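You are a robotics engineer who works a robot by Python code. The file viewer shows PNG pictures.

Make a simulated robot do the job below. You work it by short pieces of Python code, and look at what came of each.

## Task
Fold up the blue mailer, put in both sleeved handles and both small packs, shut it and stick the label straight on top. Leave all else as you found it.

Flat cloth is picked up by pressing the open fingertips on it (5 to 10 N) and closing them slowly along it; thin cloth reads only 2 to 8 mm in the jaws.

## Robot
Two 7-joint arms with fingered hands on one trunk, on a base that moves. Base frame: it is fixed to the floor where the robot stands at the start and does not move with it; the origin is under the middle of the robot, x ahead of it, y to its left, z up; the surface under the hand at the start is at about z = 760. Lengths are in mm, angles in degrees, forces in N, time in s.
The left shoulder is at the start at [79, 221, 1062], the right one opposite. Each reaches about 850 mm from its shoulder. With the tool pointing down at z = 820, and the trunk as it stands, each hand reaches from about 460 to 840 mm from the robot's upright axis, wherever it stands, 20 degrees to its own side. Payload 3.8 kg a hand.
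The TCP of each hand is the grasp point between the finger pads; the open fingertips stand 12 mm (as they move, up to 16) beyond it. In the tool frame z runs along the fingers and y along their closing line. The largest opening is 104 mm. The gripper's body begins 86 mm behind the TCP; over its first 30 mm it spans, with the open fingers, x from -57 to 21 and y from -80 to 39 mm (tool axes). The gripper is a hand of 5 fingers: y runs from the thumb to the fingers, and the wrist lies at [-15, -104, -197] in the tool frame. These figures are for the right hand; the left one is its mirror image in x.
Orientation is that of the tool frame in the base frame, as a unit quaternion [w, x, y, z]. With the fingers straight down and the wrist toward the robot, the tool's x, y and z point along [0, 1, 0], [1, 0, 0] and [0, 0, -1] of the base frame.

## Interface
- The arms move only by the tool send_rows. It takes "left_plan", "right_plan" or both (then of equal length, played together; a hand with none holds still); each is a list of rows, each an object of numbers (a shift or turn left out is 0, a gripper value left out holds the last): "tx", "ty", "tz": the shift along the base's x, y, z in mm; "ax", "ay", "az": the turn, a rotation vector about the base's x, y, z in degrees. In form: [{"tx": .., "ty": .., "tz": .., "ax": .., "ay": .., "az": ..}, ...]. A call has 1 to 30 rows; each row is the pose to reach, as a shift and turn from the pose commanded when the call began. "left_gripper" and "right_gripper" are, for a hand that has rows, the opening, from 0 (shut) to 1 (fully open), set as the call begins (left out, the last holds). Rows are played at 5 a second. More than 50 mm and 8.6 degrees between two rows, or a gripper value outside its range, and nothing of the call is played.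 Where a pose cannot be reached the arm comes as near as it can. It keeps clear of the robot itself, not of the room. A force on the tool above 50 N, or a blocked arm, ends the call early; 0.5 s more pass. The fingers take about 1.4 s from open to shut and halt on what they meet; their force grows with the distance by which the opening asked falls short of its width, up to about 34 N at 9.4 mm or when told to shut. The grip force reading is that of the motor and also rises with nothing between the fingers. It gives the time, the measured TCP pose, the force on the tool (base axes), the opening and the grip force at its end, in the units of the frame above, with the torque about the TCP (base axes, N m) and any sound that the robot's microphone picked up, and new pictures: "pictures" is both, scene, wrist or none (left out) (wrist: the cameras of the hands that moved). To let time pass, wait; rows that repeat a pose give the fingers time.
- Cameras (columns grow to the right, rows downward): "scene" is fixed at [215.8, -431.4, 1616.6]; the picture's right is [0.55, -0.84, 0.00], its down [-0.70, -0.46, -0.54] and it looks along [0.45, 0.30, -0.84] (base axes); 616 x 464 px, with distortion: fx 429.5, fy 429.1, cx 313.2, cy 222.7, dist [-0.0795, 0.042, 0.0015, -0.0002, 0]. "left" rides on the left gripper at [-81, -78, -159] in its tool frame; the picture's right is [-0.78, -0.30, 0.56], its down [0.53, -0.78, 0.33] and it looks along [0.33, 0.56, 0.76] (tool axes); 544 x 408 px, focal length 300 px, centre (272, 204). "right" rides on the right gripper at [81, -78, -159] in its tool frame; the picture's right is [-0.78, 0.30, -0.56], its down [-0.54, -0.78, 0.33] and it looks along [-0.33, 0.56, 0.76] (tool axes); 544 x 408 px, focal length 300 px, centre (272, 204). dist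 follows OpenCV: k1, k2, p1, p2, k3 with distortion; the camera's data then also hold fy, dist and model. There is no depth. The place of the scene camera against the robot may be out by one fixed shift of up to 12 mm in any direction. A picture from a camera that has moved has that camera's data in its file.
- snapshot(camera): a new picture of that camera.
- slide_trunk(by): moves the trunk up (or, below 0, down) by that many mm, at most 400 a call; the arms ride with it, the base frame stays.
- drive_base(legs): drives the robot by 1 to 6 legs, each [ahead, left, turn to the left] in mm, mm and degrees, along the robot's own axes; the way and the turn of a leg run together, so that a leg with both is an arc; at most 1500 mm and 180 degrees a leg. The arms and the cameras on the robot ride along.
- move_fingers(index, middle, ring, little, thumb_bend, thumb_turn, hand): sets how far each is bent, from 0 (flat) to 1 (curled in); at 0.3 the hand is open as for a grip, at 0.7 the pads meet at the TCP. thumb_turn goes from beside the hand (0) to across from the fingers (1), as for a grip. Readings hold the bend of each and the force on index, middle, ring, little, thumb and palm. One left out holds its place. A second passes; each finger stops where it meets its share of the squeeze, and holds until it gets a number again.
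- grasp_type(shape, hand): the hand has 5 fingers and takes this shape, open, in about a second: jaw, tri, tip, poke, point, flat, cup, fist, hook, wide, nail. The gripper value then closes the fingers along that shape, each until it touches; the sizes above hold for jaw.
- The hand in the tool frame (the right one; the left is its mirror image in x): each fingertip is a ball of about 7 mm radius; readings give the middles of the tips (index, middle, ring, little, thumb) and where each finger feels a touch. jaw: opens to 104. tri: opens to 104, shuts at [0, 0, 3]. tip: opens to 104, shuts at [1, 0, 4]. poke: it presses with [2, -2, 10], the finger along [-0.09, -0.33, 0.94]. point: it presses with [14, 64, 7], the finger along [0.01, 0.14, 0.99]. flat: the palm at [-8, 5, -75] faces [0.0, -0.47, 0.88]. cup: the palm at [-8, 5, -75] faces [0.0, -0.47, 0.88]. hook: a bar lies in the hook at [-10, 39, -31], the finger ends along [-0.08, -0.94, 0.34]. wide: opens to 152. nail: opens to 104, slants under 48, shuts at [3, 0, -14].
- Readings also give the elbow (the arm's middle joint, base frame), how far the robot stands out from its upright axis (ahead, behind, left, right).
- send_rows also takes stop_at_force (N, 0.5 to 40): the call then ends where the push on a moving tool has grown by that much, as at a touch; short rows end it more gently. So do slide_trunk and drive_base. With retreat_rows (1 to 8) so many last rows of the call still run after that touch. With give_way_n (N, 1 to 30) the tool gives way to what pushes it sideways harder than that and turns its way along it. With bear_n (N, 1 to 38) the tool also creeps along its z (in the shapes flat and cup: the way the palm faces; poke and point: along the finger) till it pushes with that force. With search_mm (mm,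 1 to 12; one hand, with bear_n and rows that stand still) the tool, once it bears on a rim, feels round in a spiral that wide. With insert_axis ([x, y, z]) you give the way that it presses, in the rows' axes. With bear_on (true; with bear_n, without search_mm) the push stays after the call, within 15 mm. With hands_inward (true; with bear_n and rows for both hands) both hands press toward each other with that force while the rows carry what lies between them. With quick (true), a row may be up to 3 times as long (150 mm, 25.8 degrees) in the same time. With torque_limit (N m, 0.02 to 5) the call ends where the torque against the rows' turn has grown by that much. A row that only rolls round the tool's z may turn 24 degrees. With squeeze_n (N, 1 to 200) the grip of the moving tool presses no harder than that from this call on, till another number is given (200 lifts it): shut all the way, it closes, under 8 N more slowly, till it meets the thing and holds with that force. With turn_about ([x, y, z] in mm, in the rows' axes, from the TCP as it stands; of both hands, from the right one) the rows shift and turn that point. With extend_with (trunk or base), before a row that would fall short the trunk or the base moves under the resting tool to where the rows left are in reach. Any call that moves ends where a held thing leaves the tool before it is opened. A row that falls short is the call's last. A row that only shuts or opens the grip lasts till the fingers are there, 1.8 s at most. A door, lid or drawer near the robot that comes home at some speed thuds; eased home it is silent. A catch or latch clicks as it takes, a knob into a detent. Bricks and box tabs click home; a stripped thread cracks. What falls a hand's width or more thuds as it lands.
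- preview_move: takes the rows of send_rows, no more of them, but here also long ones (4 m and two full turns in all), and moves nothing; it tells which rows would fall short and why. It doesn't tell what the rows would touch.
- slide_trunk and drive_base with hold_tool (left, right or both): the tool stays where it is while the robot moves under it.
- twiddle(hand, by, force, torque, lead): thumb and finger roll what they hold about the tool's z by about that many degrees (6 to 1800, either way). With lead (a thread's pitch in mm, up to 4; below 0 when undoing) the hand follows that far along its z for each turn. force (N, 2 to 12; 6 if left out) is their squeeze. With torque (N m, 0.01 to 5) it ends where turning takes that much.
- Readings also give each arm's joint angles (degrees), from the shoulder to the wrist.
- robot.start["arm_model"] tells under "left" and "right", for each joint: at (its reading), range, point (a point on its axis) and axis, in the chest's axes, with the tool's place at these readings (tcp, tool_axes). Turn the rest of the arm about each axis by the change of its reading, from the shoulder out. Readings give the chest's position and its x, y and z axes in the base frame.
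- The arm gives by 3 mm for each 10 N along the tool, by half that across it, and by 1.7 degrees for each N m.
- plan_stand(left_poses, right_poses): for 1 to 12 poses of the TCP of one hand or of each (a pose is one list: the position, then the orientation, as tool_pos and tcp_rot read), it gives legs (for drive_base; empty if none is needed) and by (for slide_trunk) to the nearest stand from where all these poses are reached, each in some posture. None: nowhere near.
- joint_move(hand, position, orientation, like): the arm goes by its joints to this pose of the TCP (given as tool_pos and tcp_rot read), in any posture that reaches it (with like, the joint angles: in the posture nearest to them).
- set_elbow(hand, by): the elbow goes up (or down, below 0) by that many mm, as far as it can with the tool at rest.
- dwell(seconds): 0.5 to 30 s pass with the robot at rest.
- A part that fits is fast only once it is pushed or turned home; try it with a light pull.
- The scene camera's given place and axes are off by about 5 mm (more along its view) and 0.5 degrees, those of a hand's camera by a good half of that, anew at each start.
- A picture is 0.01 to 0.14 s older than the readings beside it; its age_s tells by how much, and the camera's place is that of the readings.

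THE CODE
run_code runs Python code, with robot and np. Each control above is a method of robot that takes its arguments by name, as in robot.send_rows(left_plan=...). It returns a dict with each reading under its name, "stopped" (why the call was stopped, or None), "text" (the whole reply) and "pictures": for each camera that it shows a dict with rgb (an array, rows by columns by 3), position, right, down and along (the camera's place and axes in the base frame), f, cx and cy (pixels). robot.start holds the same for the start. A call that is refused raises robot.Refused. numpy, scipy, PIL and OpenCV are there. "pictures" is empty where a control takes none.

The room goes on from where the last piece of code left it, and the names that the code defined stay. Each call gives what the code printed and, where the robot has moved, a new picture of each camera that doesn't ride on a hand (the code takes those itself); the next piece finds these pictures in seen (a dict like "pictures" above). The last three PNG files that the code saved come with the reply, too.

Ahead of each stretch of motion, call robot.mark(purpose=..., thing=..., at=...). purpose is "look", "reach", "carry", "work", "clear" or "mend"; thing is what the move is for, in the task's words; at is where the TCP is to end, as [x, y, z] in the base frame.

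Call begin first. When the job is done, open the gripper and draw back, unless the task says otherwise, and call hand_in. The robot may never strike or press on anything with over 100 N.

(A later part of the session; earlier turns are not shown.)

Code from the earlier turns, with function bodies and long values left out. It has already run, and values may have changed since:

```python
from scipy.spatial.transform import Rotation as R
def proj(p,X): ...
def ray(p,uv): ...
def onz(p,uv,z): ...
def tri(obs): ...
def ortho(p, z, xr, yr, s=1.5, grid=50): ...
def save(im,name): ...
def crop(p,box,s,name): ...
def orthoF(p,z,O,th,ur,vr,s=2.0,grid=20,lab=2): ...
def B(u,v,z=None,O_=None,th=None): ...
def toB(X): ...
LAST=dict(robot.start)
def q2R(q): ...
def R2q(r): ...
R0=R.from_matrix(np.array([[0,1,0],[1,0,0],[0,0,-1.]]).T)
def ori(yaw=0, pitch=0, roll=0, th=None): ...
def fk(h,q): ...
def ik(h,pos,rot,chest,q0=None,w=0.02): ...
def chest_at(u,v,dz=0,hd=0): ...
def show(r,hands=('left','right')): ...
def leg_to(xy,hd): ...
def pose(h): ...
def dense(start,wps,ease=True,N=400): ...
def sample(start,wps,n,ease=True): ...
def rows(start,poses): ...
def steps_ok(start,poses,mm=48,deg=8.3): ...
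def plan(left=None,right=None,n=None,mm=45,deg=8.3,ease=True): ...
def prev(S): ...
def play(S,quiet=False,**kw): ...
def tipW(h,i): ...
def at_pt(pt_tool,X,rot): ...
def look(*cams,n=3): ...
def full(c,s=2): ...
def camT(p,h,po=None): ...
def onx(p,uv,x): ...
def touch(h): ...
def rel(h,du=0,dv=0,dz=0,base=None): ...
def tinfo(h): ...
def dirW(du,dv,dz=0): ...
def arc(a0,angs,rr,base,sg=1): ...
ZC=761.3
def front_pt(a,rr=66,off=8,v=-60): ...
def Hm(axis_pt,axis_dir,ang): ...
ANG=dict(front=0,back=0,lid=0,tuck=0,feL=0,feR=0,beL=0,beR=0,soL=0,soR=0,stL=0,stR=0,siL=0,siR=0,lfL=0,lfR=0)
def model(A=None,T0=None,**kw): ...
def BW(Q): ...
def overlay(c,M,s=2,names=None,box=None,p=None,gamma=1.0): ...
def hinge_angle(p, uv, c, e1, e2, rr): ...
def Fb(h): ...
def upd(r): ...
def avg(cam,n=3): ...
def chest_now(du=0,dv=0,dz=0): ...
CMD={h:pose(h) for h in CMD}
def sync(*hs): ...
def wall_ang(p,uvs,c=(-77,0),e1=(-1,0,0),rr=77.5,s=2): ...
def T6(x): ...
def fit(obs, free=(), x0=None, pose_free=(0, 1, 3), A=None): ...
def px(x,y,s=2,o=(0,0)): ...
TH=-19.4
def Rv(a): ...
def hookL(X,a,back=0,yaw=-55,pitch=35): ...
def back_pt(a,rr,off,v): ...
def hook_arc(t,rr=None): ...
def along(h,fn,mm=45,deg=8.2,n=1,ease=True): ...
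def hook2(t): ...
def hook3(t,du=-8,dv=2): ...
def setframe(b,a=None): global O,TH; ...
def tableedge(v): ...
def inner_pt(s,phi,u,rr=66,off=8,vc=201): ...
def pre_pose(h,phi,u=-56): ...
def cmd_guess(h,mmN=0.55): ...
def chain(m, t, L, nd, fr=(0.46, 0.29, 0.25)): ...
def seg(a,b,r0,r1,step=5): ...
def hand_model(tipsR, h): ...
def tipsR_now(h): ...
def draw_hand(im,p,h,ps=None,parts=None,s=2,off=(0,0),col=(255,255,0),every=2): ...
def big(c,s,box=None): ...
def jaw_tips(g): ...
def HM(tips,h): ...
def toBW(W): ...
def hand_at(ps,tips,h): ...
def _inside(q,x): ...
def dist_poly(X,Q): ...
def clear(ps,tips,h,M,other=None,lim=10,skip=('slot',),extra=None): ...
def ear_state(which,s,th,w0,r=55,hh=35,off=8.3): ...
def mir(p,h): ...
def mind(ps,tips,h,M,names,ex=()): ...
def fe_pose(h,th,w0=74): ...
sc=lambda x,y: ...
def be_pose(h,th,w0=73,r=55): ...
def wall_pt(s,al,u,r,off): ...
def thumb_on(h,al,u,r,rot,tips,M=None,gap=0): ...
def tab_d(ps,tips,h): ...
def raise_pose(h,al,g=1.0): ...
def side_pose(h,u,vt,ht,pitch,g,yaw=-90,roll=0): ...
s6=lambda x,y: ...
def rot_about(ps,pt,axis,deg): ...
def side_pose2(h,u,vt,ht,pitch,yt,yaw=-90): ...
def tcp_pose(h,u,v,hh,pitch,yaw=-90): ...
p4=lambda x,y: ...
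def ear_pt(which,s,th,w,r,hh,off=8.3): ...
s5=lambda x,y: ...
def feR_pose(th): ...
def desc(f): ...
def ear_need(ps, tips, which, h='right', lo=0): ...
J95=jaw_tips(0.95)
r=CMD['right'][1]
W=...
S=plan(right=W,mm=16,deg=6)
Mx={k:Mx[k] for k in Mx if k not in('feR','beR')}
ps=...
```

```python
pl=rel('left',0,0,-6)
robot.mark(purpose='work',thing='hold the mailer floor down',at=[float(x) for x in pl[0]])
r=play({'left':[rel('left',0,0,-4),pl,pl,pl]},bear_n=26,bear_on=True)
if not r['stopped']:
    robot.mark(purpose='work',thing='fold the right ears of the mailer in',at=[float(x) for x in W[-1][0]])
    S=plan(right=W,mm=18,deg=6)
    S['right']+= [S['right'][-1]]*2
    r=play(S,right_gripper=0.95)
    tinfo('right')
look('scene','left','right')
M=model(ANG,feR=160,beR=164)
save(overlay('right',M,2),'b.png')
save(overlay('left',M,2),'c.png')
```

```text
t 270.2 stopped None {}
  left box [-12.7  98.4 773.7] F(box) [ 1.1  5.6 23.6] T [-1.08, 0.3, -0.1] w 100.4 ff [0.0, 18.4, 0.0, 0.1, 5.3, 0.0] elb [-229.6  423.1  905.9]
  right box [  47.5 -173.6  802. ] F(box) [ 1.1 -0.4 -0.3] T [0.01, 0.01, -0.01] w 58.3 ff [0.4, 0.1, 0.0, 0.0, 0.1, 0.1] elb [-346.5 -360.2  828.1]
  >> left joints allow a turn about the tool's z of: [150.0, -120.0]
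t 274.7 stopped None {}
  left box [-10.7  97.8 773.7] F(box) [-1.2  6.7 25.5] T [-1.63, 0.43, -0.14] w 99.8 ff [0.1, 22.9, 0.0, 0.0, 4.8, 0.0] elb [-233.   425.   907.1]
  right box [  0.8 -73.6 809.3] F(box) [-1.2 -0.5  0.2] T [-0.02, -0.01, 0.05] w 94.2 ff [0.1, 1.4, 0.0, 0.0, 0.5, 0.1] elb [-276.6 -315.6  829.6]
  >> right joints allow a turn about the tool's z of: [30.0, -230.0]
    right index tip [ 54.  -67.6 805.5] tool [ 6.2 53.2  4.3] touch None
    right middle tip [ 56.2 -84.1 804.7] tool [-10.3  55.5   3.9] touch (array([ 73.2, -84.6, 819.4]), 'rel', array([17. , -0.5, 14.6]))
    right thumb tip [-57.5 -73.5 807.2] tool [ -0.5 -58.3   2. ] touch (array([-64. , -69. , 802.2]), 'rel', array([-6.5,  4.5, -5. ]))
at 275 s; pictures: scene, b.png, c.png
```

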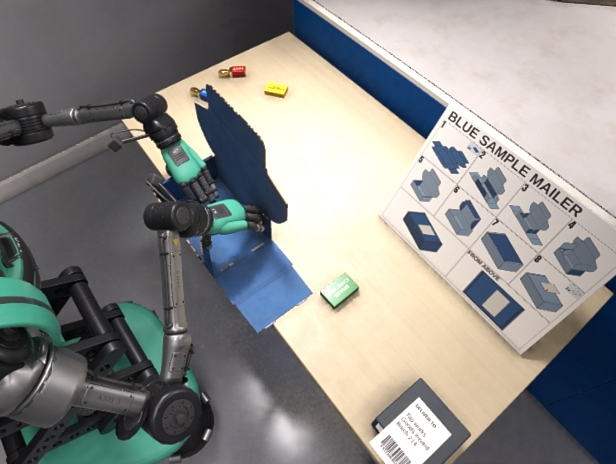

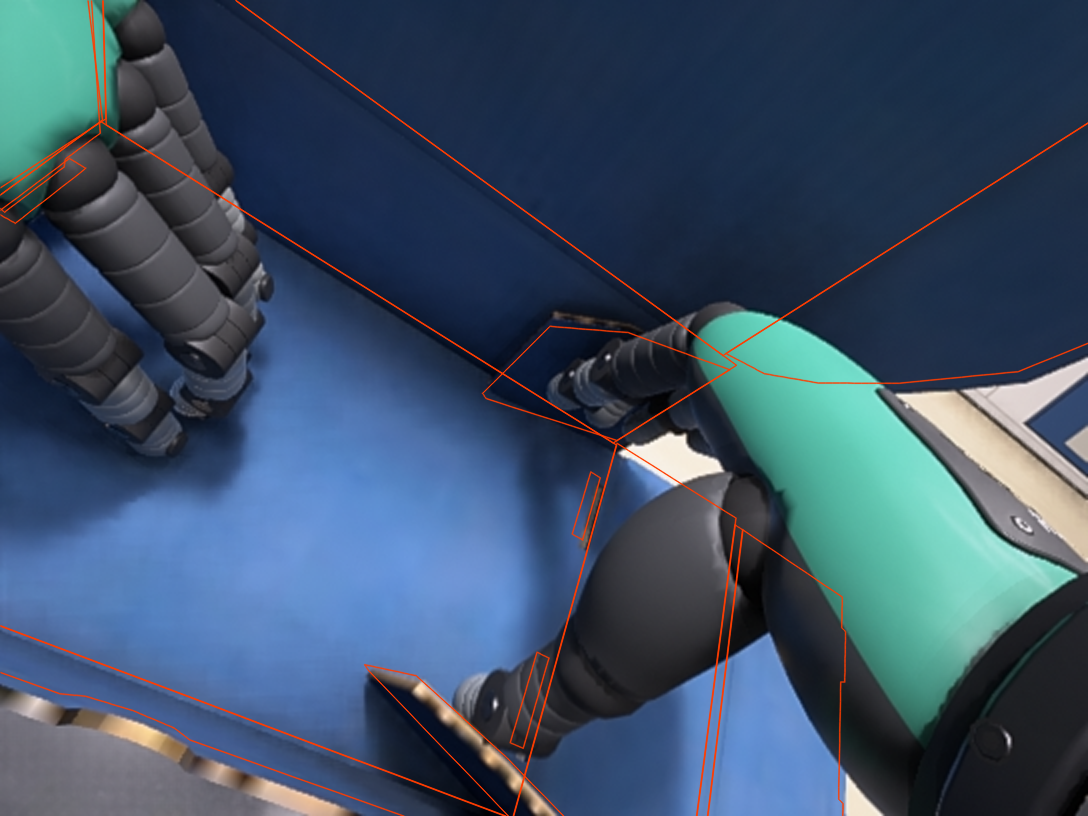

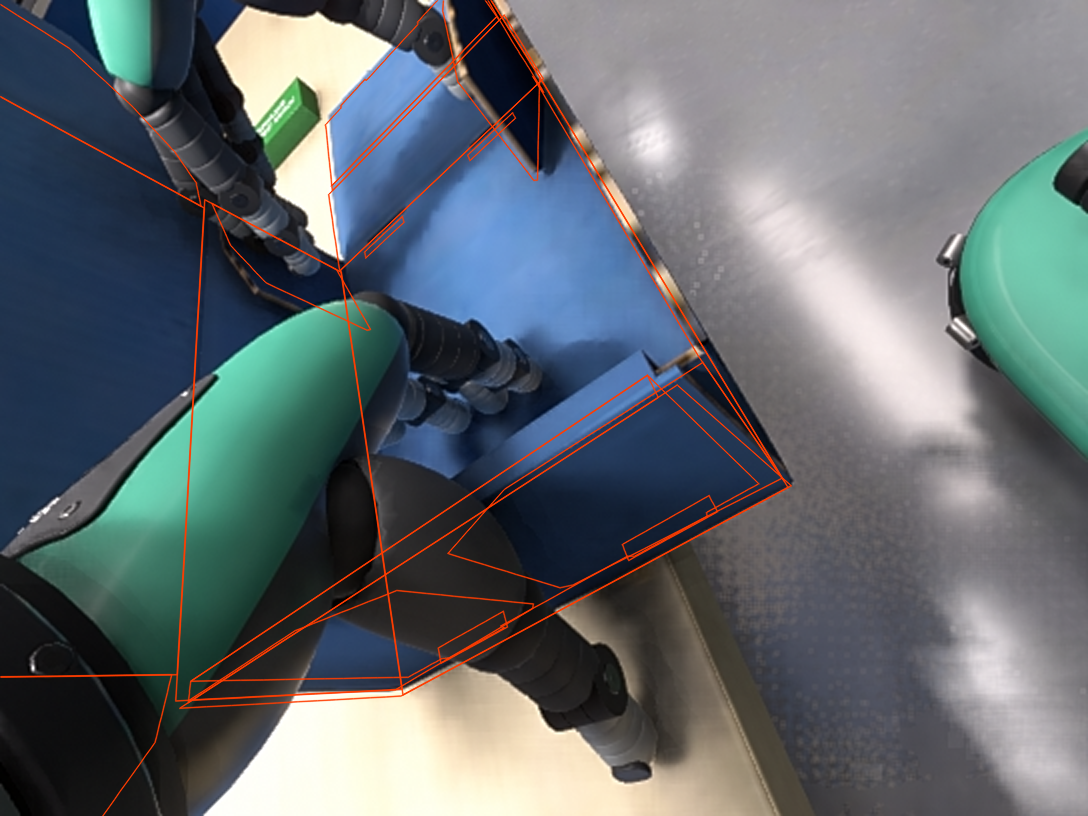

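```python
ANG.update(feR=92,beR=92)
J1=jaw_tips(1.0)
def rp(al,gap=0):
    yaw=np.interp(al,(0,30,88),(34,38,66)); pit=np.interp(al,(0,40,88),(84,86,92))
    u=np.interp(al,(0,25,88),(-61,-59,-30)); r=np.interp(al,(0,88),(66,64))
    return thumb_on('right',al,u,r,ori(yaw,pit),J1,None,gap)
for al in (0,5,10,20,30,40,50,60,70,75,80,85,88):
    ps=rp(al); Mx=model(ANG,soR=al)
    tt=toB(ps[0]+ps[1].apply(J1[4])); ti=toB(ps[0]+ps[1].apply(J1[1]))
    print(al,'tcp',toB(ps[0]),'thumb',tt,'mid',ti,'|',clear(ps,J1,'right',Mx,lim=16))
print({k:v.shape for k,v in hand_at(ps,J1,'right').items()})
print(HM(J1,'right')['thumb'] if callable(HM) else '')
```

```text
Traceback (most recent call last):
  File "code134", line 10, in <module>
    tt=toB(ps[0]+ps[1].apply(J1[4])); ti=toB(ps[0]+ps[1].apply(J1[1]))
                 ^^^^^^^^^^^
AttributeError: 'float' object has no attribute 'apply'
at 275 s; pictures: none, as the robot has not moved
```

```python
print(rp(0))
def rp(al,gap=0):
    yaw=np.interp(al,(0,30,88),(34,38,66)); pit=np.interp(al,(0,40,88),(84,86,92))
    u=np.interp(al,(0,25,88),(-61,-59,-30)); r=np.interp(al,(0,88),(66,64))
    return thumb_on('right',al,u,r,ori(yaw,pit),J1,None,gap)[0]
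for al in (0,5,10,20,30,40,50,60,70,75,80,85,88):
    ps=rp(al); Mx=model(ANG,soR=al)
    tt=toB(ps[0]+ps[1].apply(J1[4])); ti=toB(ps[0]+ps[1].apply(J1[1]))
    print(al,'tcp',toB(ps[0]),'thumb',tt,'mid',ti,'|',clear(ps,J1,'right',Mx,lim=16))
print({k:v.shape for k,v in hand_at(ps,J1,'right').items()})
print(HM(J1,'right')['thumb'] if callable(HM) else '')
```

```text
((array([434.1, -97.5, 803.7]), Rotation.from_matrix(array([[-0.3,  0.1,  1. ],
                            [ 1. ,  0. ,  0.3],
                            [-0. ,  1. , -0.1]]))), 17.431640625)
0 tcp [ -57.4 -183.6  803.7] thumb [ -61.  -186.   743.9] mid [ -42.9 -187.1  862. ] | soR:thumb 0 stR:thumb 2 siR:thumb 4 table:thumb 15
5 tcp [ -57.3 -184.8  810.5] thumb [ -60.6 -187.1  750.6] mid [ -42.9 -188.2  868.8] | soR:thumb 0 stR:thumb 2 siR:thumb 3 table:thumb 14
10 tcp [ -57.1 -185.3  817.6] thumb [ -60.2 -187.4  757.7] mid [ -42.9 -188.7  875.9] | soR:thumb 0 stR:thumb 1 siR:thumb 3 table:thumb 14
20 tcp [ -56.8 -184.   831.8] thumb [ -59.4 -185.9  771.8] mid [ -42.9 -187.4  890.2] | soR:thumb -0 stR:thumb 1 siR:thumb 2
30 tcp [ -54.6 -179.9  845.2] thumb [ -56.7 -181.6  785.3] mid [ -41.  -183.3  903.7] | soR:thumb -0 stR:thumb 0 siR:thumb 1
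40 tcp [ -50.5 -173.7  856.8] thumb [ -52.1 -175.2  796.8] mid [ -37.1 -176.3  915.4] | soR:thumb -0 stR:thumb 2 siR:thumb 2
50 tcp [ -46.9 -167.4  865.7] thumb [ -47.5 -168.   805.7] mid [ -34.2 -169.8  924.4] | soR:thumb -0 stR:thumb 4 siR:thumb 6
60 tcp [ -43.1 -159.8  873.2] thumb [ -42.9 -159.5  813.1] mid [ -31.  -162.1  932. ] | soR:thumb -0 stR:thumb 7 siR:index 9
70 tcp [ -39.2 -151.3  879. ] thumb [ -38.3 -149.8  819. ] mid [ -27.7 -153.6  938. ] | soR:thumb -0 stR:thumb 8 siR:index 6
75 tcp [ -37.2 -146.7  881.2] thumb [ -36.  -144.6  821.3] mid [ -25.9 -149.1  940.3] | soR:thumb -0 stR:thumb 8 siR:index 6
80 tcp [ -35.1 -142.   883. ] thumb [ -33.7 -139.3  823.1] mid [ -24.  -144.5  942.1] | feR:thumb 15 soR:thumb -0 stR:thumb 8 siR:index 8
85 tcp [ -33.  -137.2  884.3] thumb [ -31.4 -133.8  824.4] mid [ -22.  -139.8  943.4] | feR:thumb 9 soR:thumb -0 stR:thumb 8 siR:index 11
88 tcp [ -31.7 -134.3  884.9] thumb [ -30.  -130.5  825. ] mid [ -20.8 -137.   944. ] | feR:thumb 6 soR:thumb -0 stR:thumb 8 siR:index 12
{'index': (20, 4), 'palmindex': (18, 4), 'middle': (21, 4), 'palmmiddle': (18, 4), 'ring': (20, 4), 'palmring': (18, 4), 'little': (18, 4), 'palmlittle': (16, 4), 'thumb': (14, 4), 'thenar': (6, 4), 'wrist': (14, 4), 'cam': (18, 4)}
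[[  6.  -45.  -62.   11. ]
 [  5.5 -46.2 -56.7  10.8]
 [  5.  -47.5 -51.4  10.6]
 [  4.5 -48.7 -46.1  10.4]
 [  4.  -50.  -40.8  10.1]
 [  3.5 -51.2 -35.5   9.9]
 [  3.  -52.5 -30.2   9.7]
 [  2.5 -53.7 -24.9   9.5]
 [  2.5 -53.7 -24.9   9.5]
 [  2.  -55.  -19.5   9.1]
 [  1.5 -56.2 -14.1   8.7]
 [  1.  -57.5  -8.8   8.3]
 [  0.5 -58.7  -3.4   7.9]
 [  0.  -60.    2.    7.5]]
at 275 s; pictures: none, as the robot has not moved
```

```python
def rp(al,gap=0):
    yaw=np.interp(al,(0,30,88),(34,38,66)); pit=np.interp(al,(0,40,88),(86,88,95))
    u=np.interp(al,(0,25,88),(-60,-58,-28)); r=np.interp(al,(0,30,88),(63,65,66))
    return thumb_on('right',al,u,r,ori(yaw,pit),J1,None,gap)[0]
pre=at_pt(J1[4],(-94,-204,ZC-20),ori(33,84))
W=[(B(-1,-118,ZC+48),ori(0,0,4)),(B(-8,-168,ZC+52),ori(6,12,2)),(B(-60,-198,ZC+68),ori(22,50,0)),pre]
S=plan(right=W,mm=30,deg=8.2)
Mx=model(ANG)
Lh=hand_at(pose('left'),mir(tipsR_now('left'),'right'),'left')
for i,ps in enumerate(S['right']):
    print(i,toB(ps[0]),'thumb',toB(ps[0]+ps[1].apply(J95[4])),clear(ps,J95,'right',Mx,lim=14))
prev(S)
S2={'right':S['right'][-1:]+[rp(a) for a in (0,10,20,30,40,50,60,70,80,88)]}
r=robot.preview_move(right_plan=rows(CMD['right'],S2['right'])); print(r['text'])
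for al in (0,10,20,30,40,50,60,70,75,80,85,88):
    ps=rp(al); Mx=model(ANG,soR=al)
    tt=toB(ps[0]+ps[1].apply(J1[4])); ti=toB(ps[0]+ps[1].apply(J1[1]))
    print(al,'tcp',toB(ps[0]),'thumb',tt,'mid',ti,'|',clear(ps,J1,'right',Mx,lim=16))
```

```text
0 [ -1.  -99.4 809.3] thumb [-58.4 -99.2 807.3] back:middle 7 lid:middle 10 feR:thumb 8 beR:middle -3 lfR:middle 10
1 [  -1.1 -124.9  809.4] thumb [ -58.5 -125.4  806. ] feR:thumb -3 beR:index -8 lfR:middle 12
2 [  -3.8 -151.3  811. ] thumb [ -60.5 -154.1  802.3] 
3 [  -8.5 -169.   813.5] thumb [ -63.8 -174.5  799. ] 
4 [ -15.5 -177.9  816.6] thumb [ -68.4 -185.6  795.6] 
5 [ -25.5 -185.5  820.6] thumb [ -75. -195.  793.] 
6 [ -37.3 -191.4  824.6] thumb [ -82.3 -202.5  790.7] 
7 [ -49.1 -195.5  827.8] thumb [ -88.7 -207.9  788.1] 
8 [ -59.1 -197.8  829.3] thumb [ -92.5 -211.   784.5] 
9 [ -66.8 -199.1  828. ] thumb [ -94.3 -211.   779. ] 
10 [ -73.6 -200.2  824.1] thumb [ -95.2 -210.1  771.8] 
11 [ -79.3 -200.9  818.6] thumb [ -95.4 -208.8  764. ] soR:thumb 12 stR:thumb 14 siR:thumb 13
12 [ -84.  -201.4  812.4] thumb [ -95.1 -207.1  756.4] soR:thumb 11 stR:thumb 14 siR:thumb 13
13 [ -87.6 -201.6  806.4] thumb [ -94.4 -205.4  749.5] soR:thumb 13
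14 [ -90.4 -201.7  801.2] thumb [ -93.7 -203.8  743.9] 
preview 15 rows: right hand would fall short: row 6, 7, 8, 9, 10 (row 6: joint 4 at its end (1 is at the shoulder); short by 7.0 mm and 4.0 degrees; another posture of the arm reaches the last pose; with extend_with the robot looks for a place from which the rows are in reach)
right fingertips at the last pose, as now bent (base frame): [[406.0, -97.0, 855.0], [411.0, -113.0, 858.0], [412.0, -130.0, 858.0], [398.0, -149.0, 858.0], [396.0, -105.0, 749.0]]
right hand would fall short: row 1 (row 1: joint 4 at its end (1 is at the shoulder); short by 115.0 mm and 64.0 degrees; another posture of the arm reaches the last pose; with extend_with the robot looks for a place from which the rows are in reach)
right fingertips at the last pose, as now bent (base frame): [[471.0, -59.0, 941.0], [483.0, -71.0, 944.0], [494.0, -84.0, 944.0], [492.0, -108.0, 940.0], [480.0, -57.0, 835.0]]
0 tcp [ -58.2 -181.8  804.3] thumb [ -60.  -183.   744.3] mid [ -45.3 -186.4  862.9] | soR:thumb -0 stR:thumb 3 siR:thumb 5 table:thumb 14
10 tcp [ -57.8 -184.3  817.7] thumb [ -59.2 -185.3  757.7] mid [ -45.3 -188.9  876.3] | soR:thumb -0 stR:thumb 2 siR:thumb 4 table:thumb 13
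20 tcp [ -57.5 -183.9  831.9] thumb [ -58.4 -184.6  771.8] mid [ -45.2 -188.5  890.6] | soR:thumb -0 stR:thumb 1 siR:thumb 2 table:thumb 15
30 tcp [ -55.1 -180.6  845.8] thumb [ -55.6 -181.   785.7] mid [ -43.2 -185.2  904.5] | soR:thumb 0 stR:thumb 0 siR:thumb 1
40 tcp [ -50.8 -175.2  856.9] thumb [ -50.9 -175.3  796.8] mid [ -38.9 -179.1  915.7] | soR:thumb -0 stR:thumb 2 siR:thumb 3
50 tcp [ -47.1 -169.4  866. ] thumb [ -46.1 -168.4  806. ] mid [ -35.9 -173.5  925. ] | soR:thumb -0 stR:thumb 5 siR:thumb 7
60 tcp [ -43.1 -162.3  873.9] thumb [ -41.3 -159.9  813.9] mid [ -32.6 -166.6  932.9] | soR:thumb -0 stR:thumb 6 siR:index 9
70 tcp [ -39.  -154.   880.1] thumb [ -36.6 -150.3  820.2] mid [ -28.9 -158.7  939.2] | soR:thumb -0 stR:thumb 7 siR:index 7
75 tcp [ -36.8 -149.6  882.5] thumb [ -34.2 -145.   822.7] mid [ -26.9 -154.4  941.6] | soR:thumb -0 stR:thumb 7 siR:index 8
80 tcp [ -34.6 -144.9  884.5] thumb [ -31.8 -139.6  824.7] mid [ -24.9 -150.   943.6] | feR:thumb 15 soR:thumb -0 stR:thumb 7 siR:index 11
85 tcp [ -32.3 -140.1  885.9] thumb [ -29.4 -134.   826.3] mid [ -22.7 -145.5  945.1] | feR:thumb 10 soR:thumb -0 stR:thumb 7 siR:thumb 12
88 tcp [ -30.9 -137.2  886.6] thumb [ -28.  -130.6  827. ] mid [ -21.4 -142.7  945.7] | feR:thumb 6 soR:thumb -0 stR:thumb 7 siR:thumb 12 table:wrist 15
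at 275 s; pictures: scene
```

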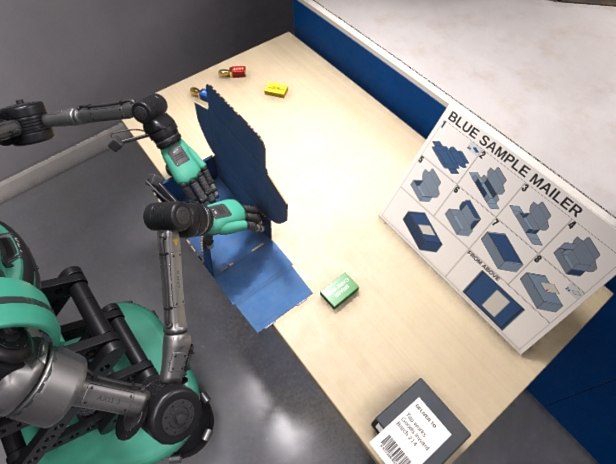

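```python
print(LAST['chest position'],LAST['right_joint angles'])
def rp(al,gap=0):
    yaw=np.interp(al,(0,30,88),(42,44,68)); pit=np.interp(al,(0,40,88),(87,89,94))
    u=np.interp(al,(0,25,88),(-60,-58,-28)); r=np.interp(al,(0,30,88),(60,63,66))
    return thumb_on('right',al,u,r,ori(yaw,pit),J1,None,gap)[0]
pre=at_pt(J1[4],(-93,-205,ZC-20),ori(42,85))
W=[(B(-1,-118,ZC+48),ori(0,0,4)),(B(0,-166,ZC+50),ori(12,6,2)),(B(-14,-196,ZC+58),ori(33,24,0)),(B(-56,-206,ZC+66),ori(42,54,0)),pre]
S=plan(right=W,mm=30,deg=8.2)
Mx=model(ANG)
for i,ps in enumerate(S['right']):
    print(i,toB(ps[0]),'thumb',toB(ps[0]+ps[1].apply(J95[4])),clear(ps,J95,'right',Mx,lim=14))
prev(S)
S2={'right':S['right']+[rp(a) for a in (0,10,20,30,40,50,60,70,80,88)]}
r=robot.preview_move(right_plan=rows(CMD['right'],S2['right'])); print(r['text'])
for al in (0,10,20,30,40,50,60,70,75,80,85,88):
    ps=rp(al); Mx=model(ANG,soR=al)
    tt=toB(ps[0]+ps[1].apply(J1[4])); ti=toB(ps[0]+ps[1].apply(J1[1]))
    print(al,'tcp',toB(ps[0]),'thumb',tt,'mid',ti,'|',clear(ps,J1,'right',Mx,lim=16))
```

```text
[129.9, 229.2, 1071.3] [36.7, 28.5, -31.0, 129.1, 17.9, -98.9, 45.1]
0 [ -1.  -99.2 809.3] thumb [-58.4 -99.1 807.3] back:middle 7 lid:middle 10 feR:thumb 8 beR:middle -3 lfR:middle 10
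1 [  -1.  -123.7  809.3] thumb [ -58.3 -124.7  806.7] feR:thumb -3 beR:index -9 lfR:middle 11
2 [  -0.5 -147.5  810. ] thumb [ -57.4 -153.5  804.8] beR:index 10
3 [  -0.  -165.9  811.3] thumb [ -55.7 -177.4  803.3] 
4 [  -1.3 -177.   813. ] thumb [ -54.9 -193.3  800.4] 
5 [  -4.9 -186.1  815.2] thumb [ -55.5 -207.1  797.9] 
6 [ -10.2 -192.9  817.8] thumb [ -56.7 -218.4  795.6] 
7 [ -16.5 -197.5  820.2] thumb [ -58.3 -225.4  792.4] 
8 [ -26.4 -201.2  822.9] thumb [ -63.8 -228.1  788.6] 
9 [ -38.6 -204.1  825.4] thumb [ -70.9 -229.3  785.2] 
10 [ -50.4 -205.7  827. ] thumb [ -77.3 -228.7  781.8] siR:thumb 13
11 [ -59.9 -206.   826.9] thumb [ -81.7 -225.6  777.6] siR:thumb 10
12 [ -68.1 -205.9  823.8] thumb [ -85.3 -221.4  771.2] siR:thumb 7
13 [ -75.3 -205.5  818.7] thumb [ -88.1 -217.   763.9] soR:thumb 13 stR:thumb 11 siR:thumb 6
14 [ -81.4 -204.8  812.6] thumb [ -90.1 -212.7  756.4] soR:thumb 11 stR:thumb 11 siR:thumb 9
15 [ -86.5 -203.9  806.6] thumb [ -91.7 -208.6  749.6] soR:thumb 12 stR:thumb 13 siR:thumb 13
16 [ -90.6 -202.8  801.2] thumb [ -92.8 -204.8  743.9] 
preview 17 rows: every row is in reach
right fingertips at the last pose, as now bent (base frame): [[404.0, -97.0, 855.0], [411.0, -112.0, 858.0], [415.0, -129.0, 858.0], [403.0, -150.0, 858.0], [396.0, -106.0, 749.0]]
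every row is in reach
right fingertips at the last pose, as now bent (base frame): [[472.0, -58.0, 941.0], [485.0, -69.0, 944.0], [496.0, -82.0, 944.0], [495.0, -106.0, 941.0], [480.0, -57.0, 835.0]]
0 tcp [ -59.2 -179.2  803.9] thumb [ -60.  -180.   743.9] mid [ -46.5 -182.7  862.6] | soR:thumb 0 stR:thumb 2 siR:thumb 4 table:thumb 14
10 tcp [ -58.7 -182.2  817.6] thumb [ -59.2 -182.6  757.6] mid [ -46.5 -185.8  876.4] | soR:thumb -0 stR:thumb 2 siR:thumb 3 table:thumb 13
20 tcp [ -58.3 -182.   832. ] thumb [ -58.4 -182.1  771.9] mid [ -46.4 -185.9  890.8] | soR:thumb 0 stR:thumb 1 siR:thumb 2 table:thumb 15
30 tcp [ -55.9 -179.   845.7] thumb [ -55.6 -178.7  785.6] mid [ -44.3 -183.1  904.5] | soR:thumb -0 stR:thumb 0 siR:thumb 1
40 tcp [ -51.5 -174.7  855.8] thumb [ -50.9 -174.   795.8] mid [ -39.9 -178.3  914.7] | soR:thumb -0 stR:thumb 3 siR:thumb 5
50 tcp [ -47.3 -169.1  865. ] thumb [ -46.1 -167.5  805. ] mid [ -36.2 -172.7  924. ] | soR:thumb -0 stR:thumb 6 siR:thumb 8
60 tcp [ -43.1 -162.1  873. ] thumb [ -41.3 -159.5  813.1] mid [ -32.3 -165.7  932.1] | soR:thumb -0 stR:thumb 7 siR:index 6
70 tcp [ -38.6 -153.7  879.5] thumb [ -36.6 -150.   819.6] mid [ -28.2 -157.6  938.6] | soR:thumb -0 stR:thumb 7 siR:index 7
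75 tcp [ -36.4 -149.2  882.1] thumb [ -34.2 -144.9  822.3] mid [ -26.  -153.1  941.2] | soR:thumb -0 stR:thumb 7 siR:index 8
80 tcp [ -34.1 -144.4  884.2] thumb [ -31.8 -139.6  824.5] mid [ -23.8 -148.4  943.4] | feR:thumb 15 soR:thumb -0 stR:thumb 7 siR:index 11
85 tcp [ -31.7 -139.4  885.9] thumb [ -29.4 -134.   826.2] mid [ -21.6 -143.5  945.1] | feR:thumb 10 soR:thumb -0 stR:thumb 7 siR:thumb 12 table:wrist 16
88 tcp [ -30.3 -136.3  886.7] thumb [ -28.  -130.6  827. ] mid [ -20.2 -140.6  945.8] | feR:thumb 6 soR:thumb -0 stR:thumb 7 siR:thumb 12 table:wrist 10
at 275 s; pictures: scene
```

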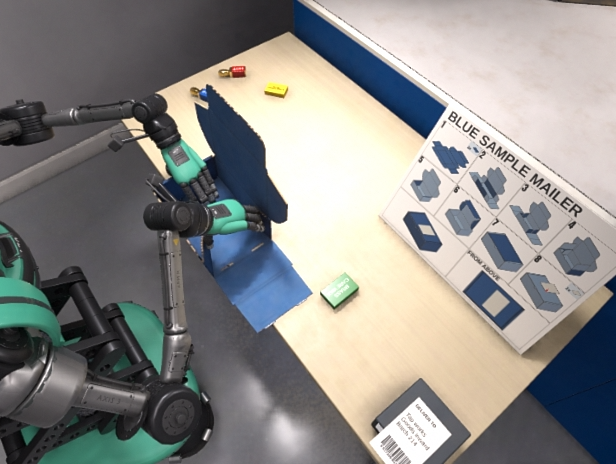

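```python
pre=at_pt(J1[4],(-95,-205,ZC-20),ori(42,85))
W=[(B(-1,-118,ZC+48),ori(0,0,4)),(B(0,-166,ZC+50),ori(12,6,2)),(B(-14,-197,ZC+59),ori(33,24,0)),(B(-61,-207,ZC+70),ori(43,55,0)),pre]
S=plan(right=W,mm=32,deg=8.2)
print(len(S['right']),min(mind(ps,J95,'right',model(ANG),['soR','stR','siR']) for ps in S['right']))
pv=robot.preview_move(right_plan=rows(CMD['right'],S['right'])); print(pv['text'].split('\n')[0])
if 'every row' in pv['text']:
    robot.mark(purpose='reach',thing='right side wall of the mailer',at=[float(x) for x in pre[0]])
    r=play(S); tinfo('right')
    look('scene','left','right')
    M=model(ANG)
    save(overlay('scene',M,4,None,(110,130,370,370)),'a.png')
    save(overlay('right',M,2),'b.png')
    save(overlay('left',M,2),'c.png')
```

```text
17 14.72742984267901
every row is in reach
t 279.4 stopped None {}
  left box [-12.   97.6 773.5] F(box) [-1.2  5.7 25. ] T [-1.5, 0.46, -0.21] w 99.7 ff [0.0, 21.0, 0.1, 0.1, 6.6, 0.0] elb [-232.9  428.2  903.9]
  right box [ -89.9 -202.3  801.1] F(box) [-0.1  0.1 -1.1] T [-0.01, 0.0, 0.0] w 99.0 ff [0.0, 0.1, 0.1, 0.0, 0.0, 0.0] elb [-521.  -218.7  792.8]
  >> right joints allow a turn about the tool's z of: [110.0, -100.0]
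    right index tip [ -87.4 -192.5  855.5] tool [ 5.7 54.9  3.8] touch None
    right thumb tip [ -92.2 -204.6  743.9] tool [ -0.2 -57.3   1.5] touch None
at 279 s; pictures: scene, a.png, b.png, c.png
```

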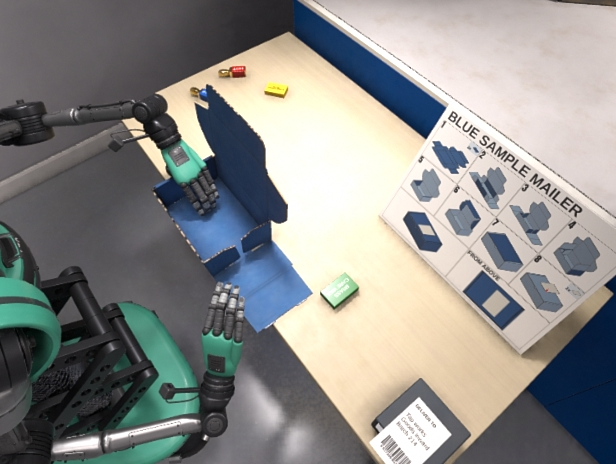

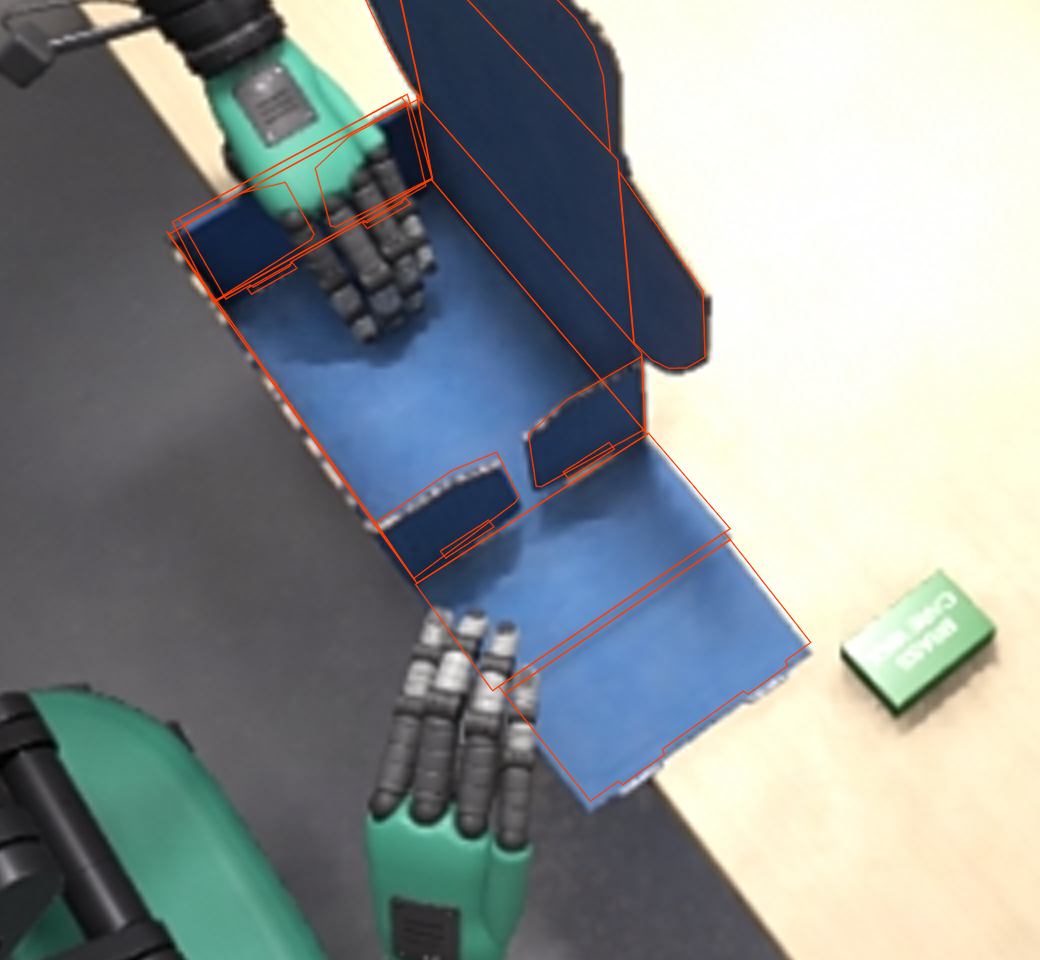

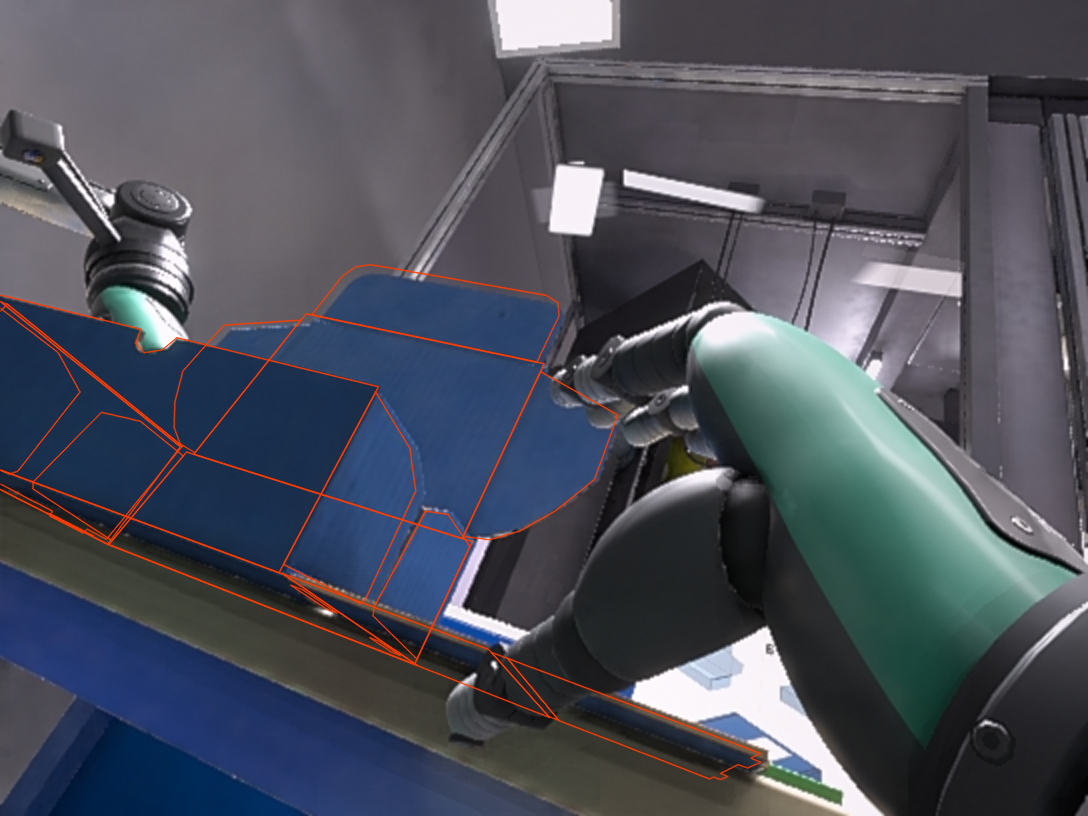

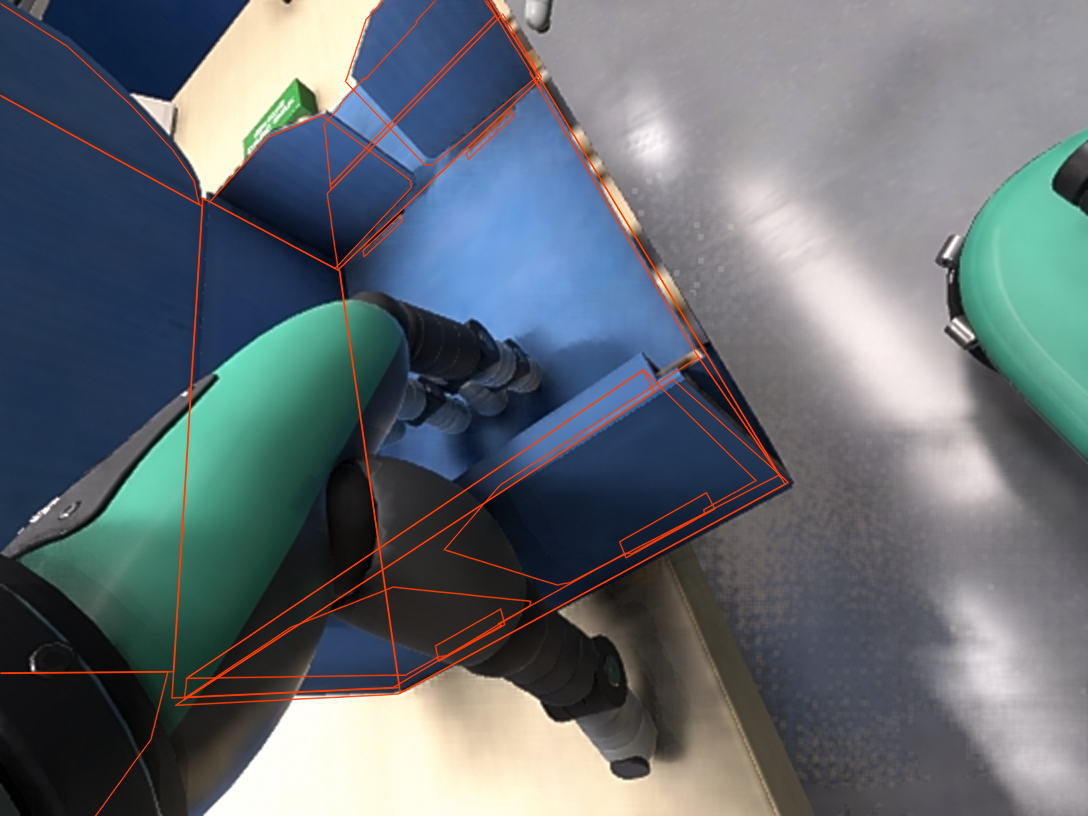

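```python
ANG.update(feR=88,beR=92)
def rp(al,gap=0):
    yaw=np.interp(al,(0,30,88),(42,44,63)); pit=np.interp(al,(0,40,88),(87,89,94))
    u=np.interp(al,(0,25,88),(-59,-57,-28)); r=np.interp(al,(0,30,88),(60,63,66))
    return thumb_on('right',al,u,r,ori(yaw,pit),J1,None,gap)[0]
p_in=rp(0); p_in=(p_in[0]+np.array([0,0,-1.5])+dirW(-3,-2),p_in[1])
W=[p_in]+[rp(a) for a in (12,25,40,55,70,80,89)]
S=plan(right=W,mm=16,deg=6)
for ps in S['right']: print(toB(ps[0]+ps[1].apply(J1[4])),round(tab_d(ps,J1,'right')))
pv=robot.preview_move(right_plan=rows(CMD['right'],S['right'])); print(pv['text'].split('\n')[0])
if 'every row' in pv['text']:
    robot.mark(purpose='work',thing='fold the right side wall of the mailer up',at=[float(x) for x in W[-1][0]])
    r=play(S,right_gripper=1.0); tinfo('right')
    look('scene','left','right')
    M=model(ANG,soR=88)
    save(overlay('scene',M,4,None,(110,130,370,370)),'a.png')
    save(overlay('right',M,2),'b.png')
    save(overlay('left',M,2),'c.png')
```

```text
[ -85.8 -197.8  741.3] 40
[ -76.2 -190.5  741.4] 30
[ -67.5 -184.5  741.6] 21
[ -61.7 -182.   742.2] 16
[ -58.5 -182.7  755.4] 12
[ -57.5 -182.   770.4] 14
[ -55.8 -179.4  784.1] 22
[ -50.2 -174.2  795.5] 29
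[ -46.6 -169.2  803. ] 36
[ -43.3 -163.9  809. ] 41
[ -40.1 -157.9  814.3] 46
[ -37.  -151.6  818.7] 50
[ -34.3 -145.7  821.9] 43
[ -31.8 -139.9  824.3] 37
[ -29.7 -134.4  826. ] 31
[ -28.  -129.4  827.1] 25
every row is in reach
t 283.1 stopped None {}
  left box [-11.6  97.3 773.7] F(box) [-0.   5.1 23.8] T [-1.6, 0.39, -0.12] w 99.7 ff [0.0, 21.3, 0.0, 0.1, 7.1, 0.0] elb [-230.5  424.1  908.7]
  right box [ -30.9 -136.5  886. ] F(box) [-0.4 -3.1 -0.7] T [-0.19, 0.08, 0.04] w 95.6 ff [0.1, 0.0, 0.1, 0.0, 3.1, 0.0] elb [-423.6 -252.2  779.7]
  >> right joints allow a turn about the tool's z of: [120.0, -110.0]
    right index tip [ -37.5 -134.2  943.8] tool [ 6.9 57.8  2.7] touch None
    right thumb tip [ -28.8 -131.6  829.7] tool [  0.4 -56.5   1.7] touch (array([ -29. , -123.2,  823.4]), 'rel', array([-0.2,  8.4, -6.3]))
at 284 s; pictures: scene, a.png, b.png, c.png
```

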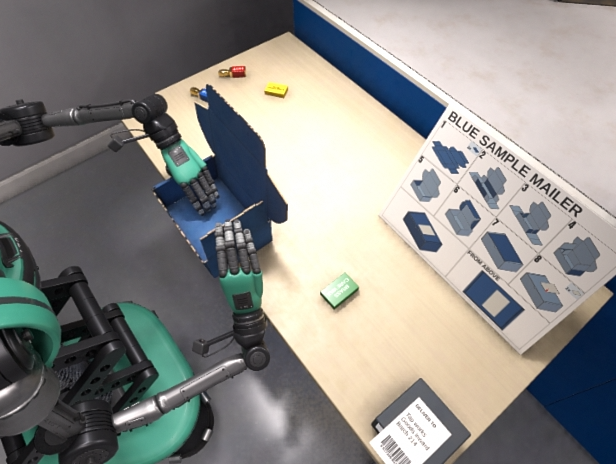

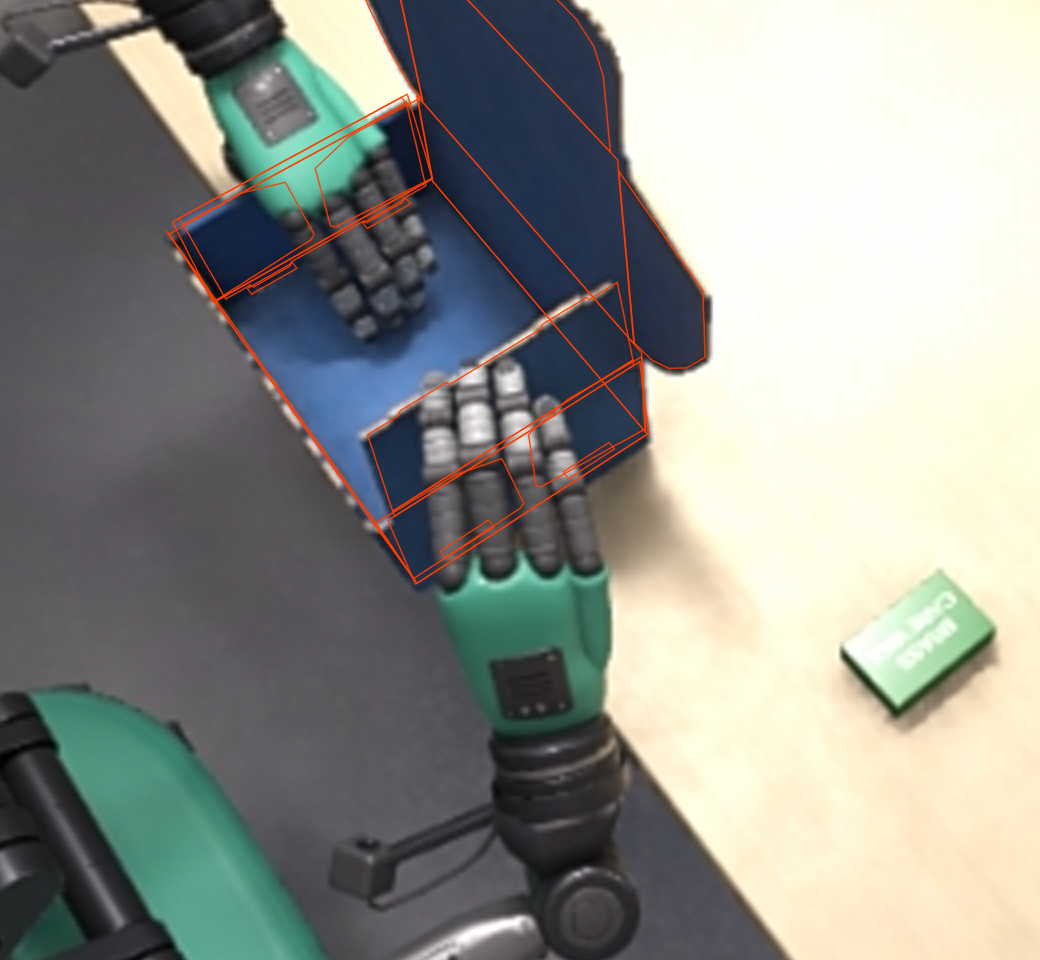

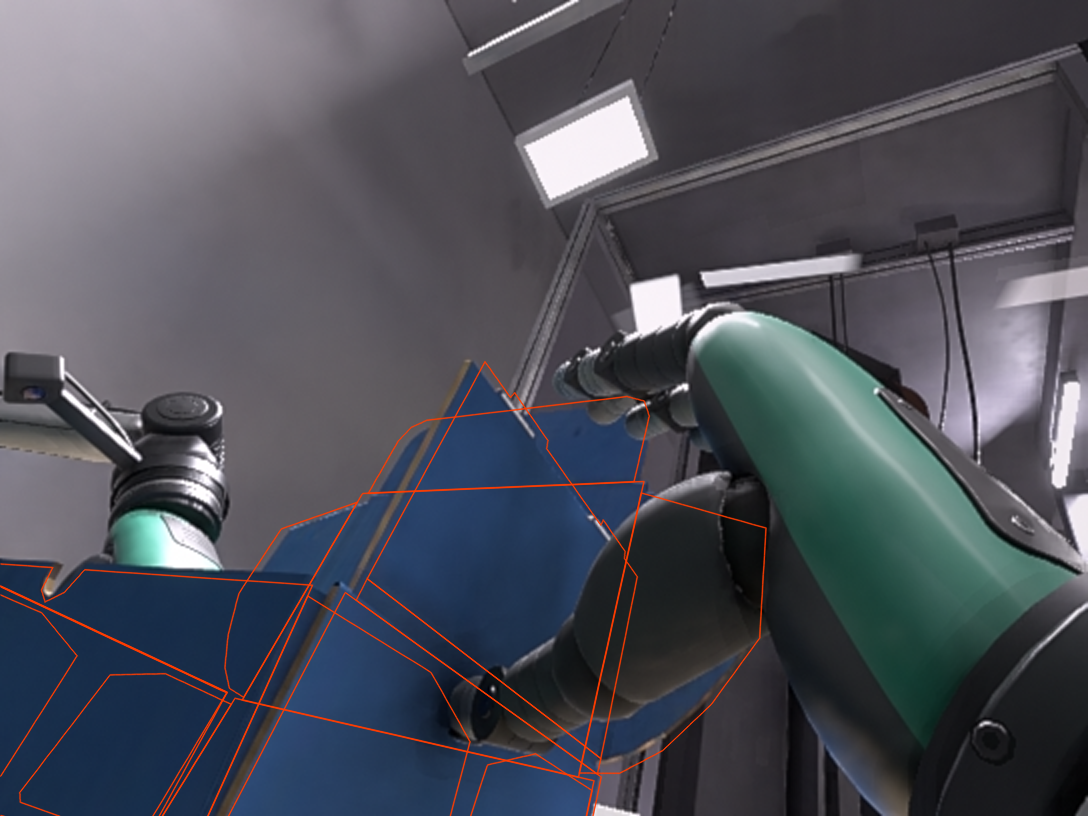

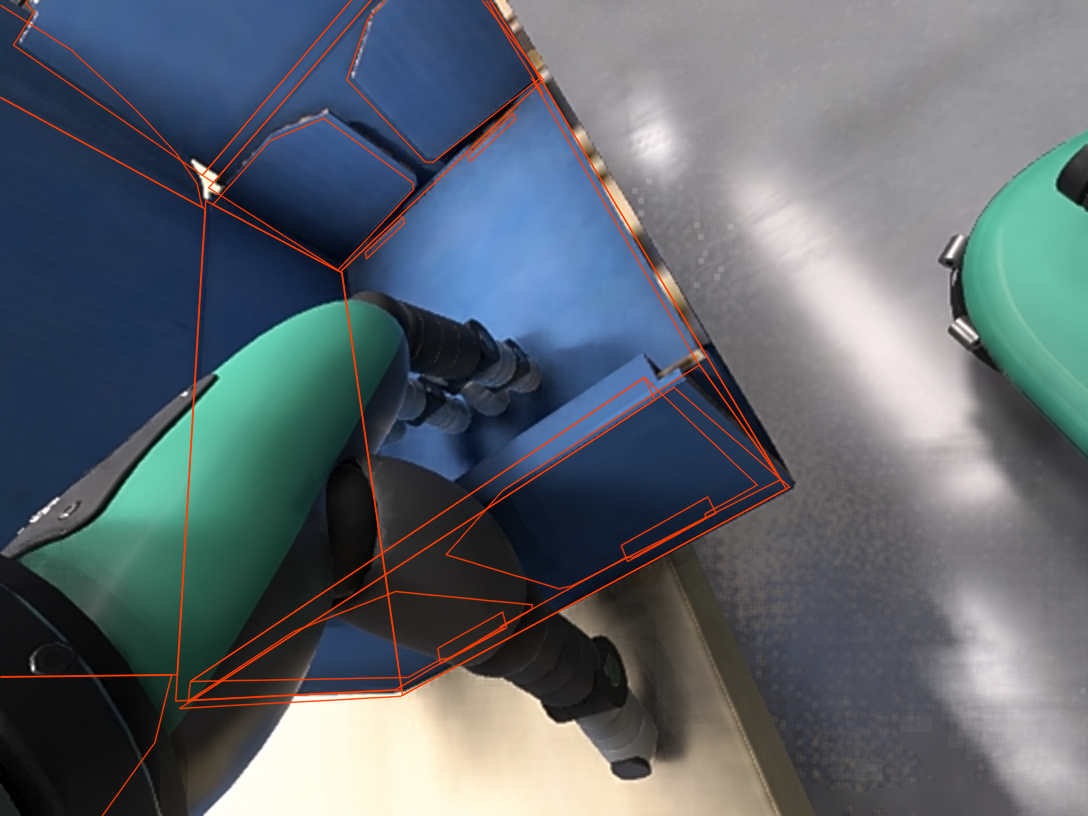

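```python
ANG.update(soR=88)
print(LAST['right_bend'],LAST['right_fingertips'])
def tips_at(y,idx_open=True,yt=-57):
    g=(y-7)/52; t=jaw_tips(g).copy(); t[:3,2]+=1
    if idx_open: t[0]=J1[0]
    t[4]=[0,yt,2]; return t
TF=tips_at(21)
ps=pose('right')
for y in (59,50,40,35,30,21):
    t=tips_at(y); print(y,toB(ps[0]+ps[1].apply(t[1])),clear(ps,t,'right',model(ANG),lim=12))
def roll_pose(phi,yaw,ut,ht,tips,vt=-130.0,al=88):
    Mx=model(ANG,soR=al,stR=phi*0.5,siR=phi*0.5)
    Q=Mx['siR']; 
    a=np.radians(al+phi); d=np.array([0,-np.cos(a),np.sin(a)]); n=np.array([0,-np.sin(a),-np.cos(a)])
    a1=np.radians(al); a2=np.radians(al+phi/2)
    H=np.array([0,-120-78.5*np.cos(a1)-7*np.cos(a2),ZC+78.5*np.sin(a1)+7*np.sin(a2)])
    lo,hi=-20,110
    for _ in range(20):
        p=(lo+hi)/2
        ps=at_pt(tips[4],(ut,vt,ZC+ht),ori(yaw,p))
        X=np.array([toB(ps[0]+ps[1].apply(tips[i])) for i in (1,2)])
        off=((X-H)@n).min()
        if off>8.5: hi=p
        else: lo=p
    return ps,p,((X-H)@d),Mx
for phi,yaw,ut,ht in ((0,63,-28,68),(15,68,-26,67),(30,75,-23,65),(50,83,-20,63),(70,88,-17,61),(90,90,-15,57),(105,90,-14,48),(115,90,-14,40),(125,90,-13,30)):
    ps,p,rr,Mx=roll_pose(phi,yaw,ut,ht,TF)
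    print(phi,'pitch',round(p,1),'r',rr,'tcp',toB(ps[0]),clear(ps,TF,'right',Mx,lim=12))
```

```text
[0.3, 0.3, 0.3, 0.3, 0.38, 0.97] [[6.9, 57.8, 2.7], [-10.4, 57.9, 4.5], [-27.8, 60.3, 0.6], [-42.4, 57.0, -18.7], [0.4, -56.5, 1.7]]
59 [ -20.5 -140.3  945.2] feR:thumb 3 soR:thumb 1 stR:thumb 5 siR:thumb 10
50 [ -20.3 -139.8  936.2] feR:thumb 3 soR:thumb 1 stR:thumb 5 siR:thumb 10
40 [ -20.  -139.2  926.2] feR:thumb 3 soR:thumb 1 stR:thumb 5 siR:middle 6
35 [ -19.8 -138.9  921.3] feR:thumb 3 soR:thumb 1 stR:thumb 5 siR:middle 5
30 [ -19.7 -138.7  916.3] feR:thumb 3 soR:thumb 1 stR:thumb 5 siR:middle 5
21 [ -19.4 -138.1  907.3] feR:thumb 3 soR:thumb 1 stR:thumb 5 siR:middle 5
0 pitch 91.1 r [60.9 62.2] tcp [ -29.4 -132.7  886.3] feR:thumb 2 soR:thumb -1 stR:thumb 4 siR:middle 0
15 pitch 78.9 r [57.1 56.7] tcp [ -22.6 -121.7  884.6] feR:thumb 2 soR:thumb -1 stR:thumb 5 siR:middle 1
30 pitch 69.2 r [53.9 52.5] tcp [ -18.2 -112.2  880.3] feR:thumb 2 soR:thumb -1 stR:thumb 7 siR:middle 1
50 pitch 56.8 r [52.9 51.4] tcp [ -16.4 -100.6  873.1] feR:thumb 2 soR:thumb -1 stR:thumb 8 siR:middle 1
70 pitch 43.5 r [54.3 53.2] tcp [-15.6 -90.1 863. ] feR:thumb 1 soR:thumb -0 stR:thumb 8 siR:middle 1
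90 pitch 30.5 r [57. 56.] tcp [-15.  -81.9 849. ] feR:thumb 1 soR:thumb -0 stR:thumb 7 siR:middle 1
105 pitch 24.7 r [59.  57.4] tcp [-14.  -79.1 835. ] feR:thumb 1 soR:thumb 0 stR:thumb 8 siR:middle 2
115 pitch 21.6 r [62.2 60.1] tcp [-14.  -77.7 824.1] feR:thumb 1 soR:thumb 0 stR:thumb 7 siR:middle 2
125 pitch 18.6 r [67.8 65.3] tcp [-13.  -76.6 811.4] feR:thumb 1 soR:thumb 1 stR:thumb 5 siR:middle 2
at 284 s; pictures: none, as the robot has not moved
```

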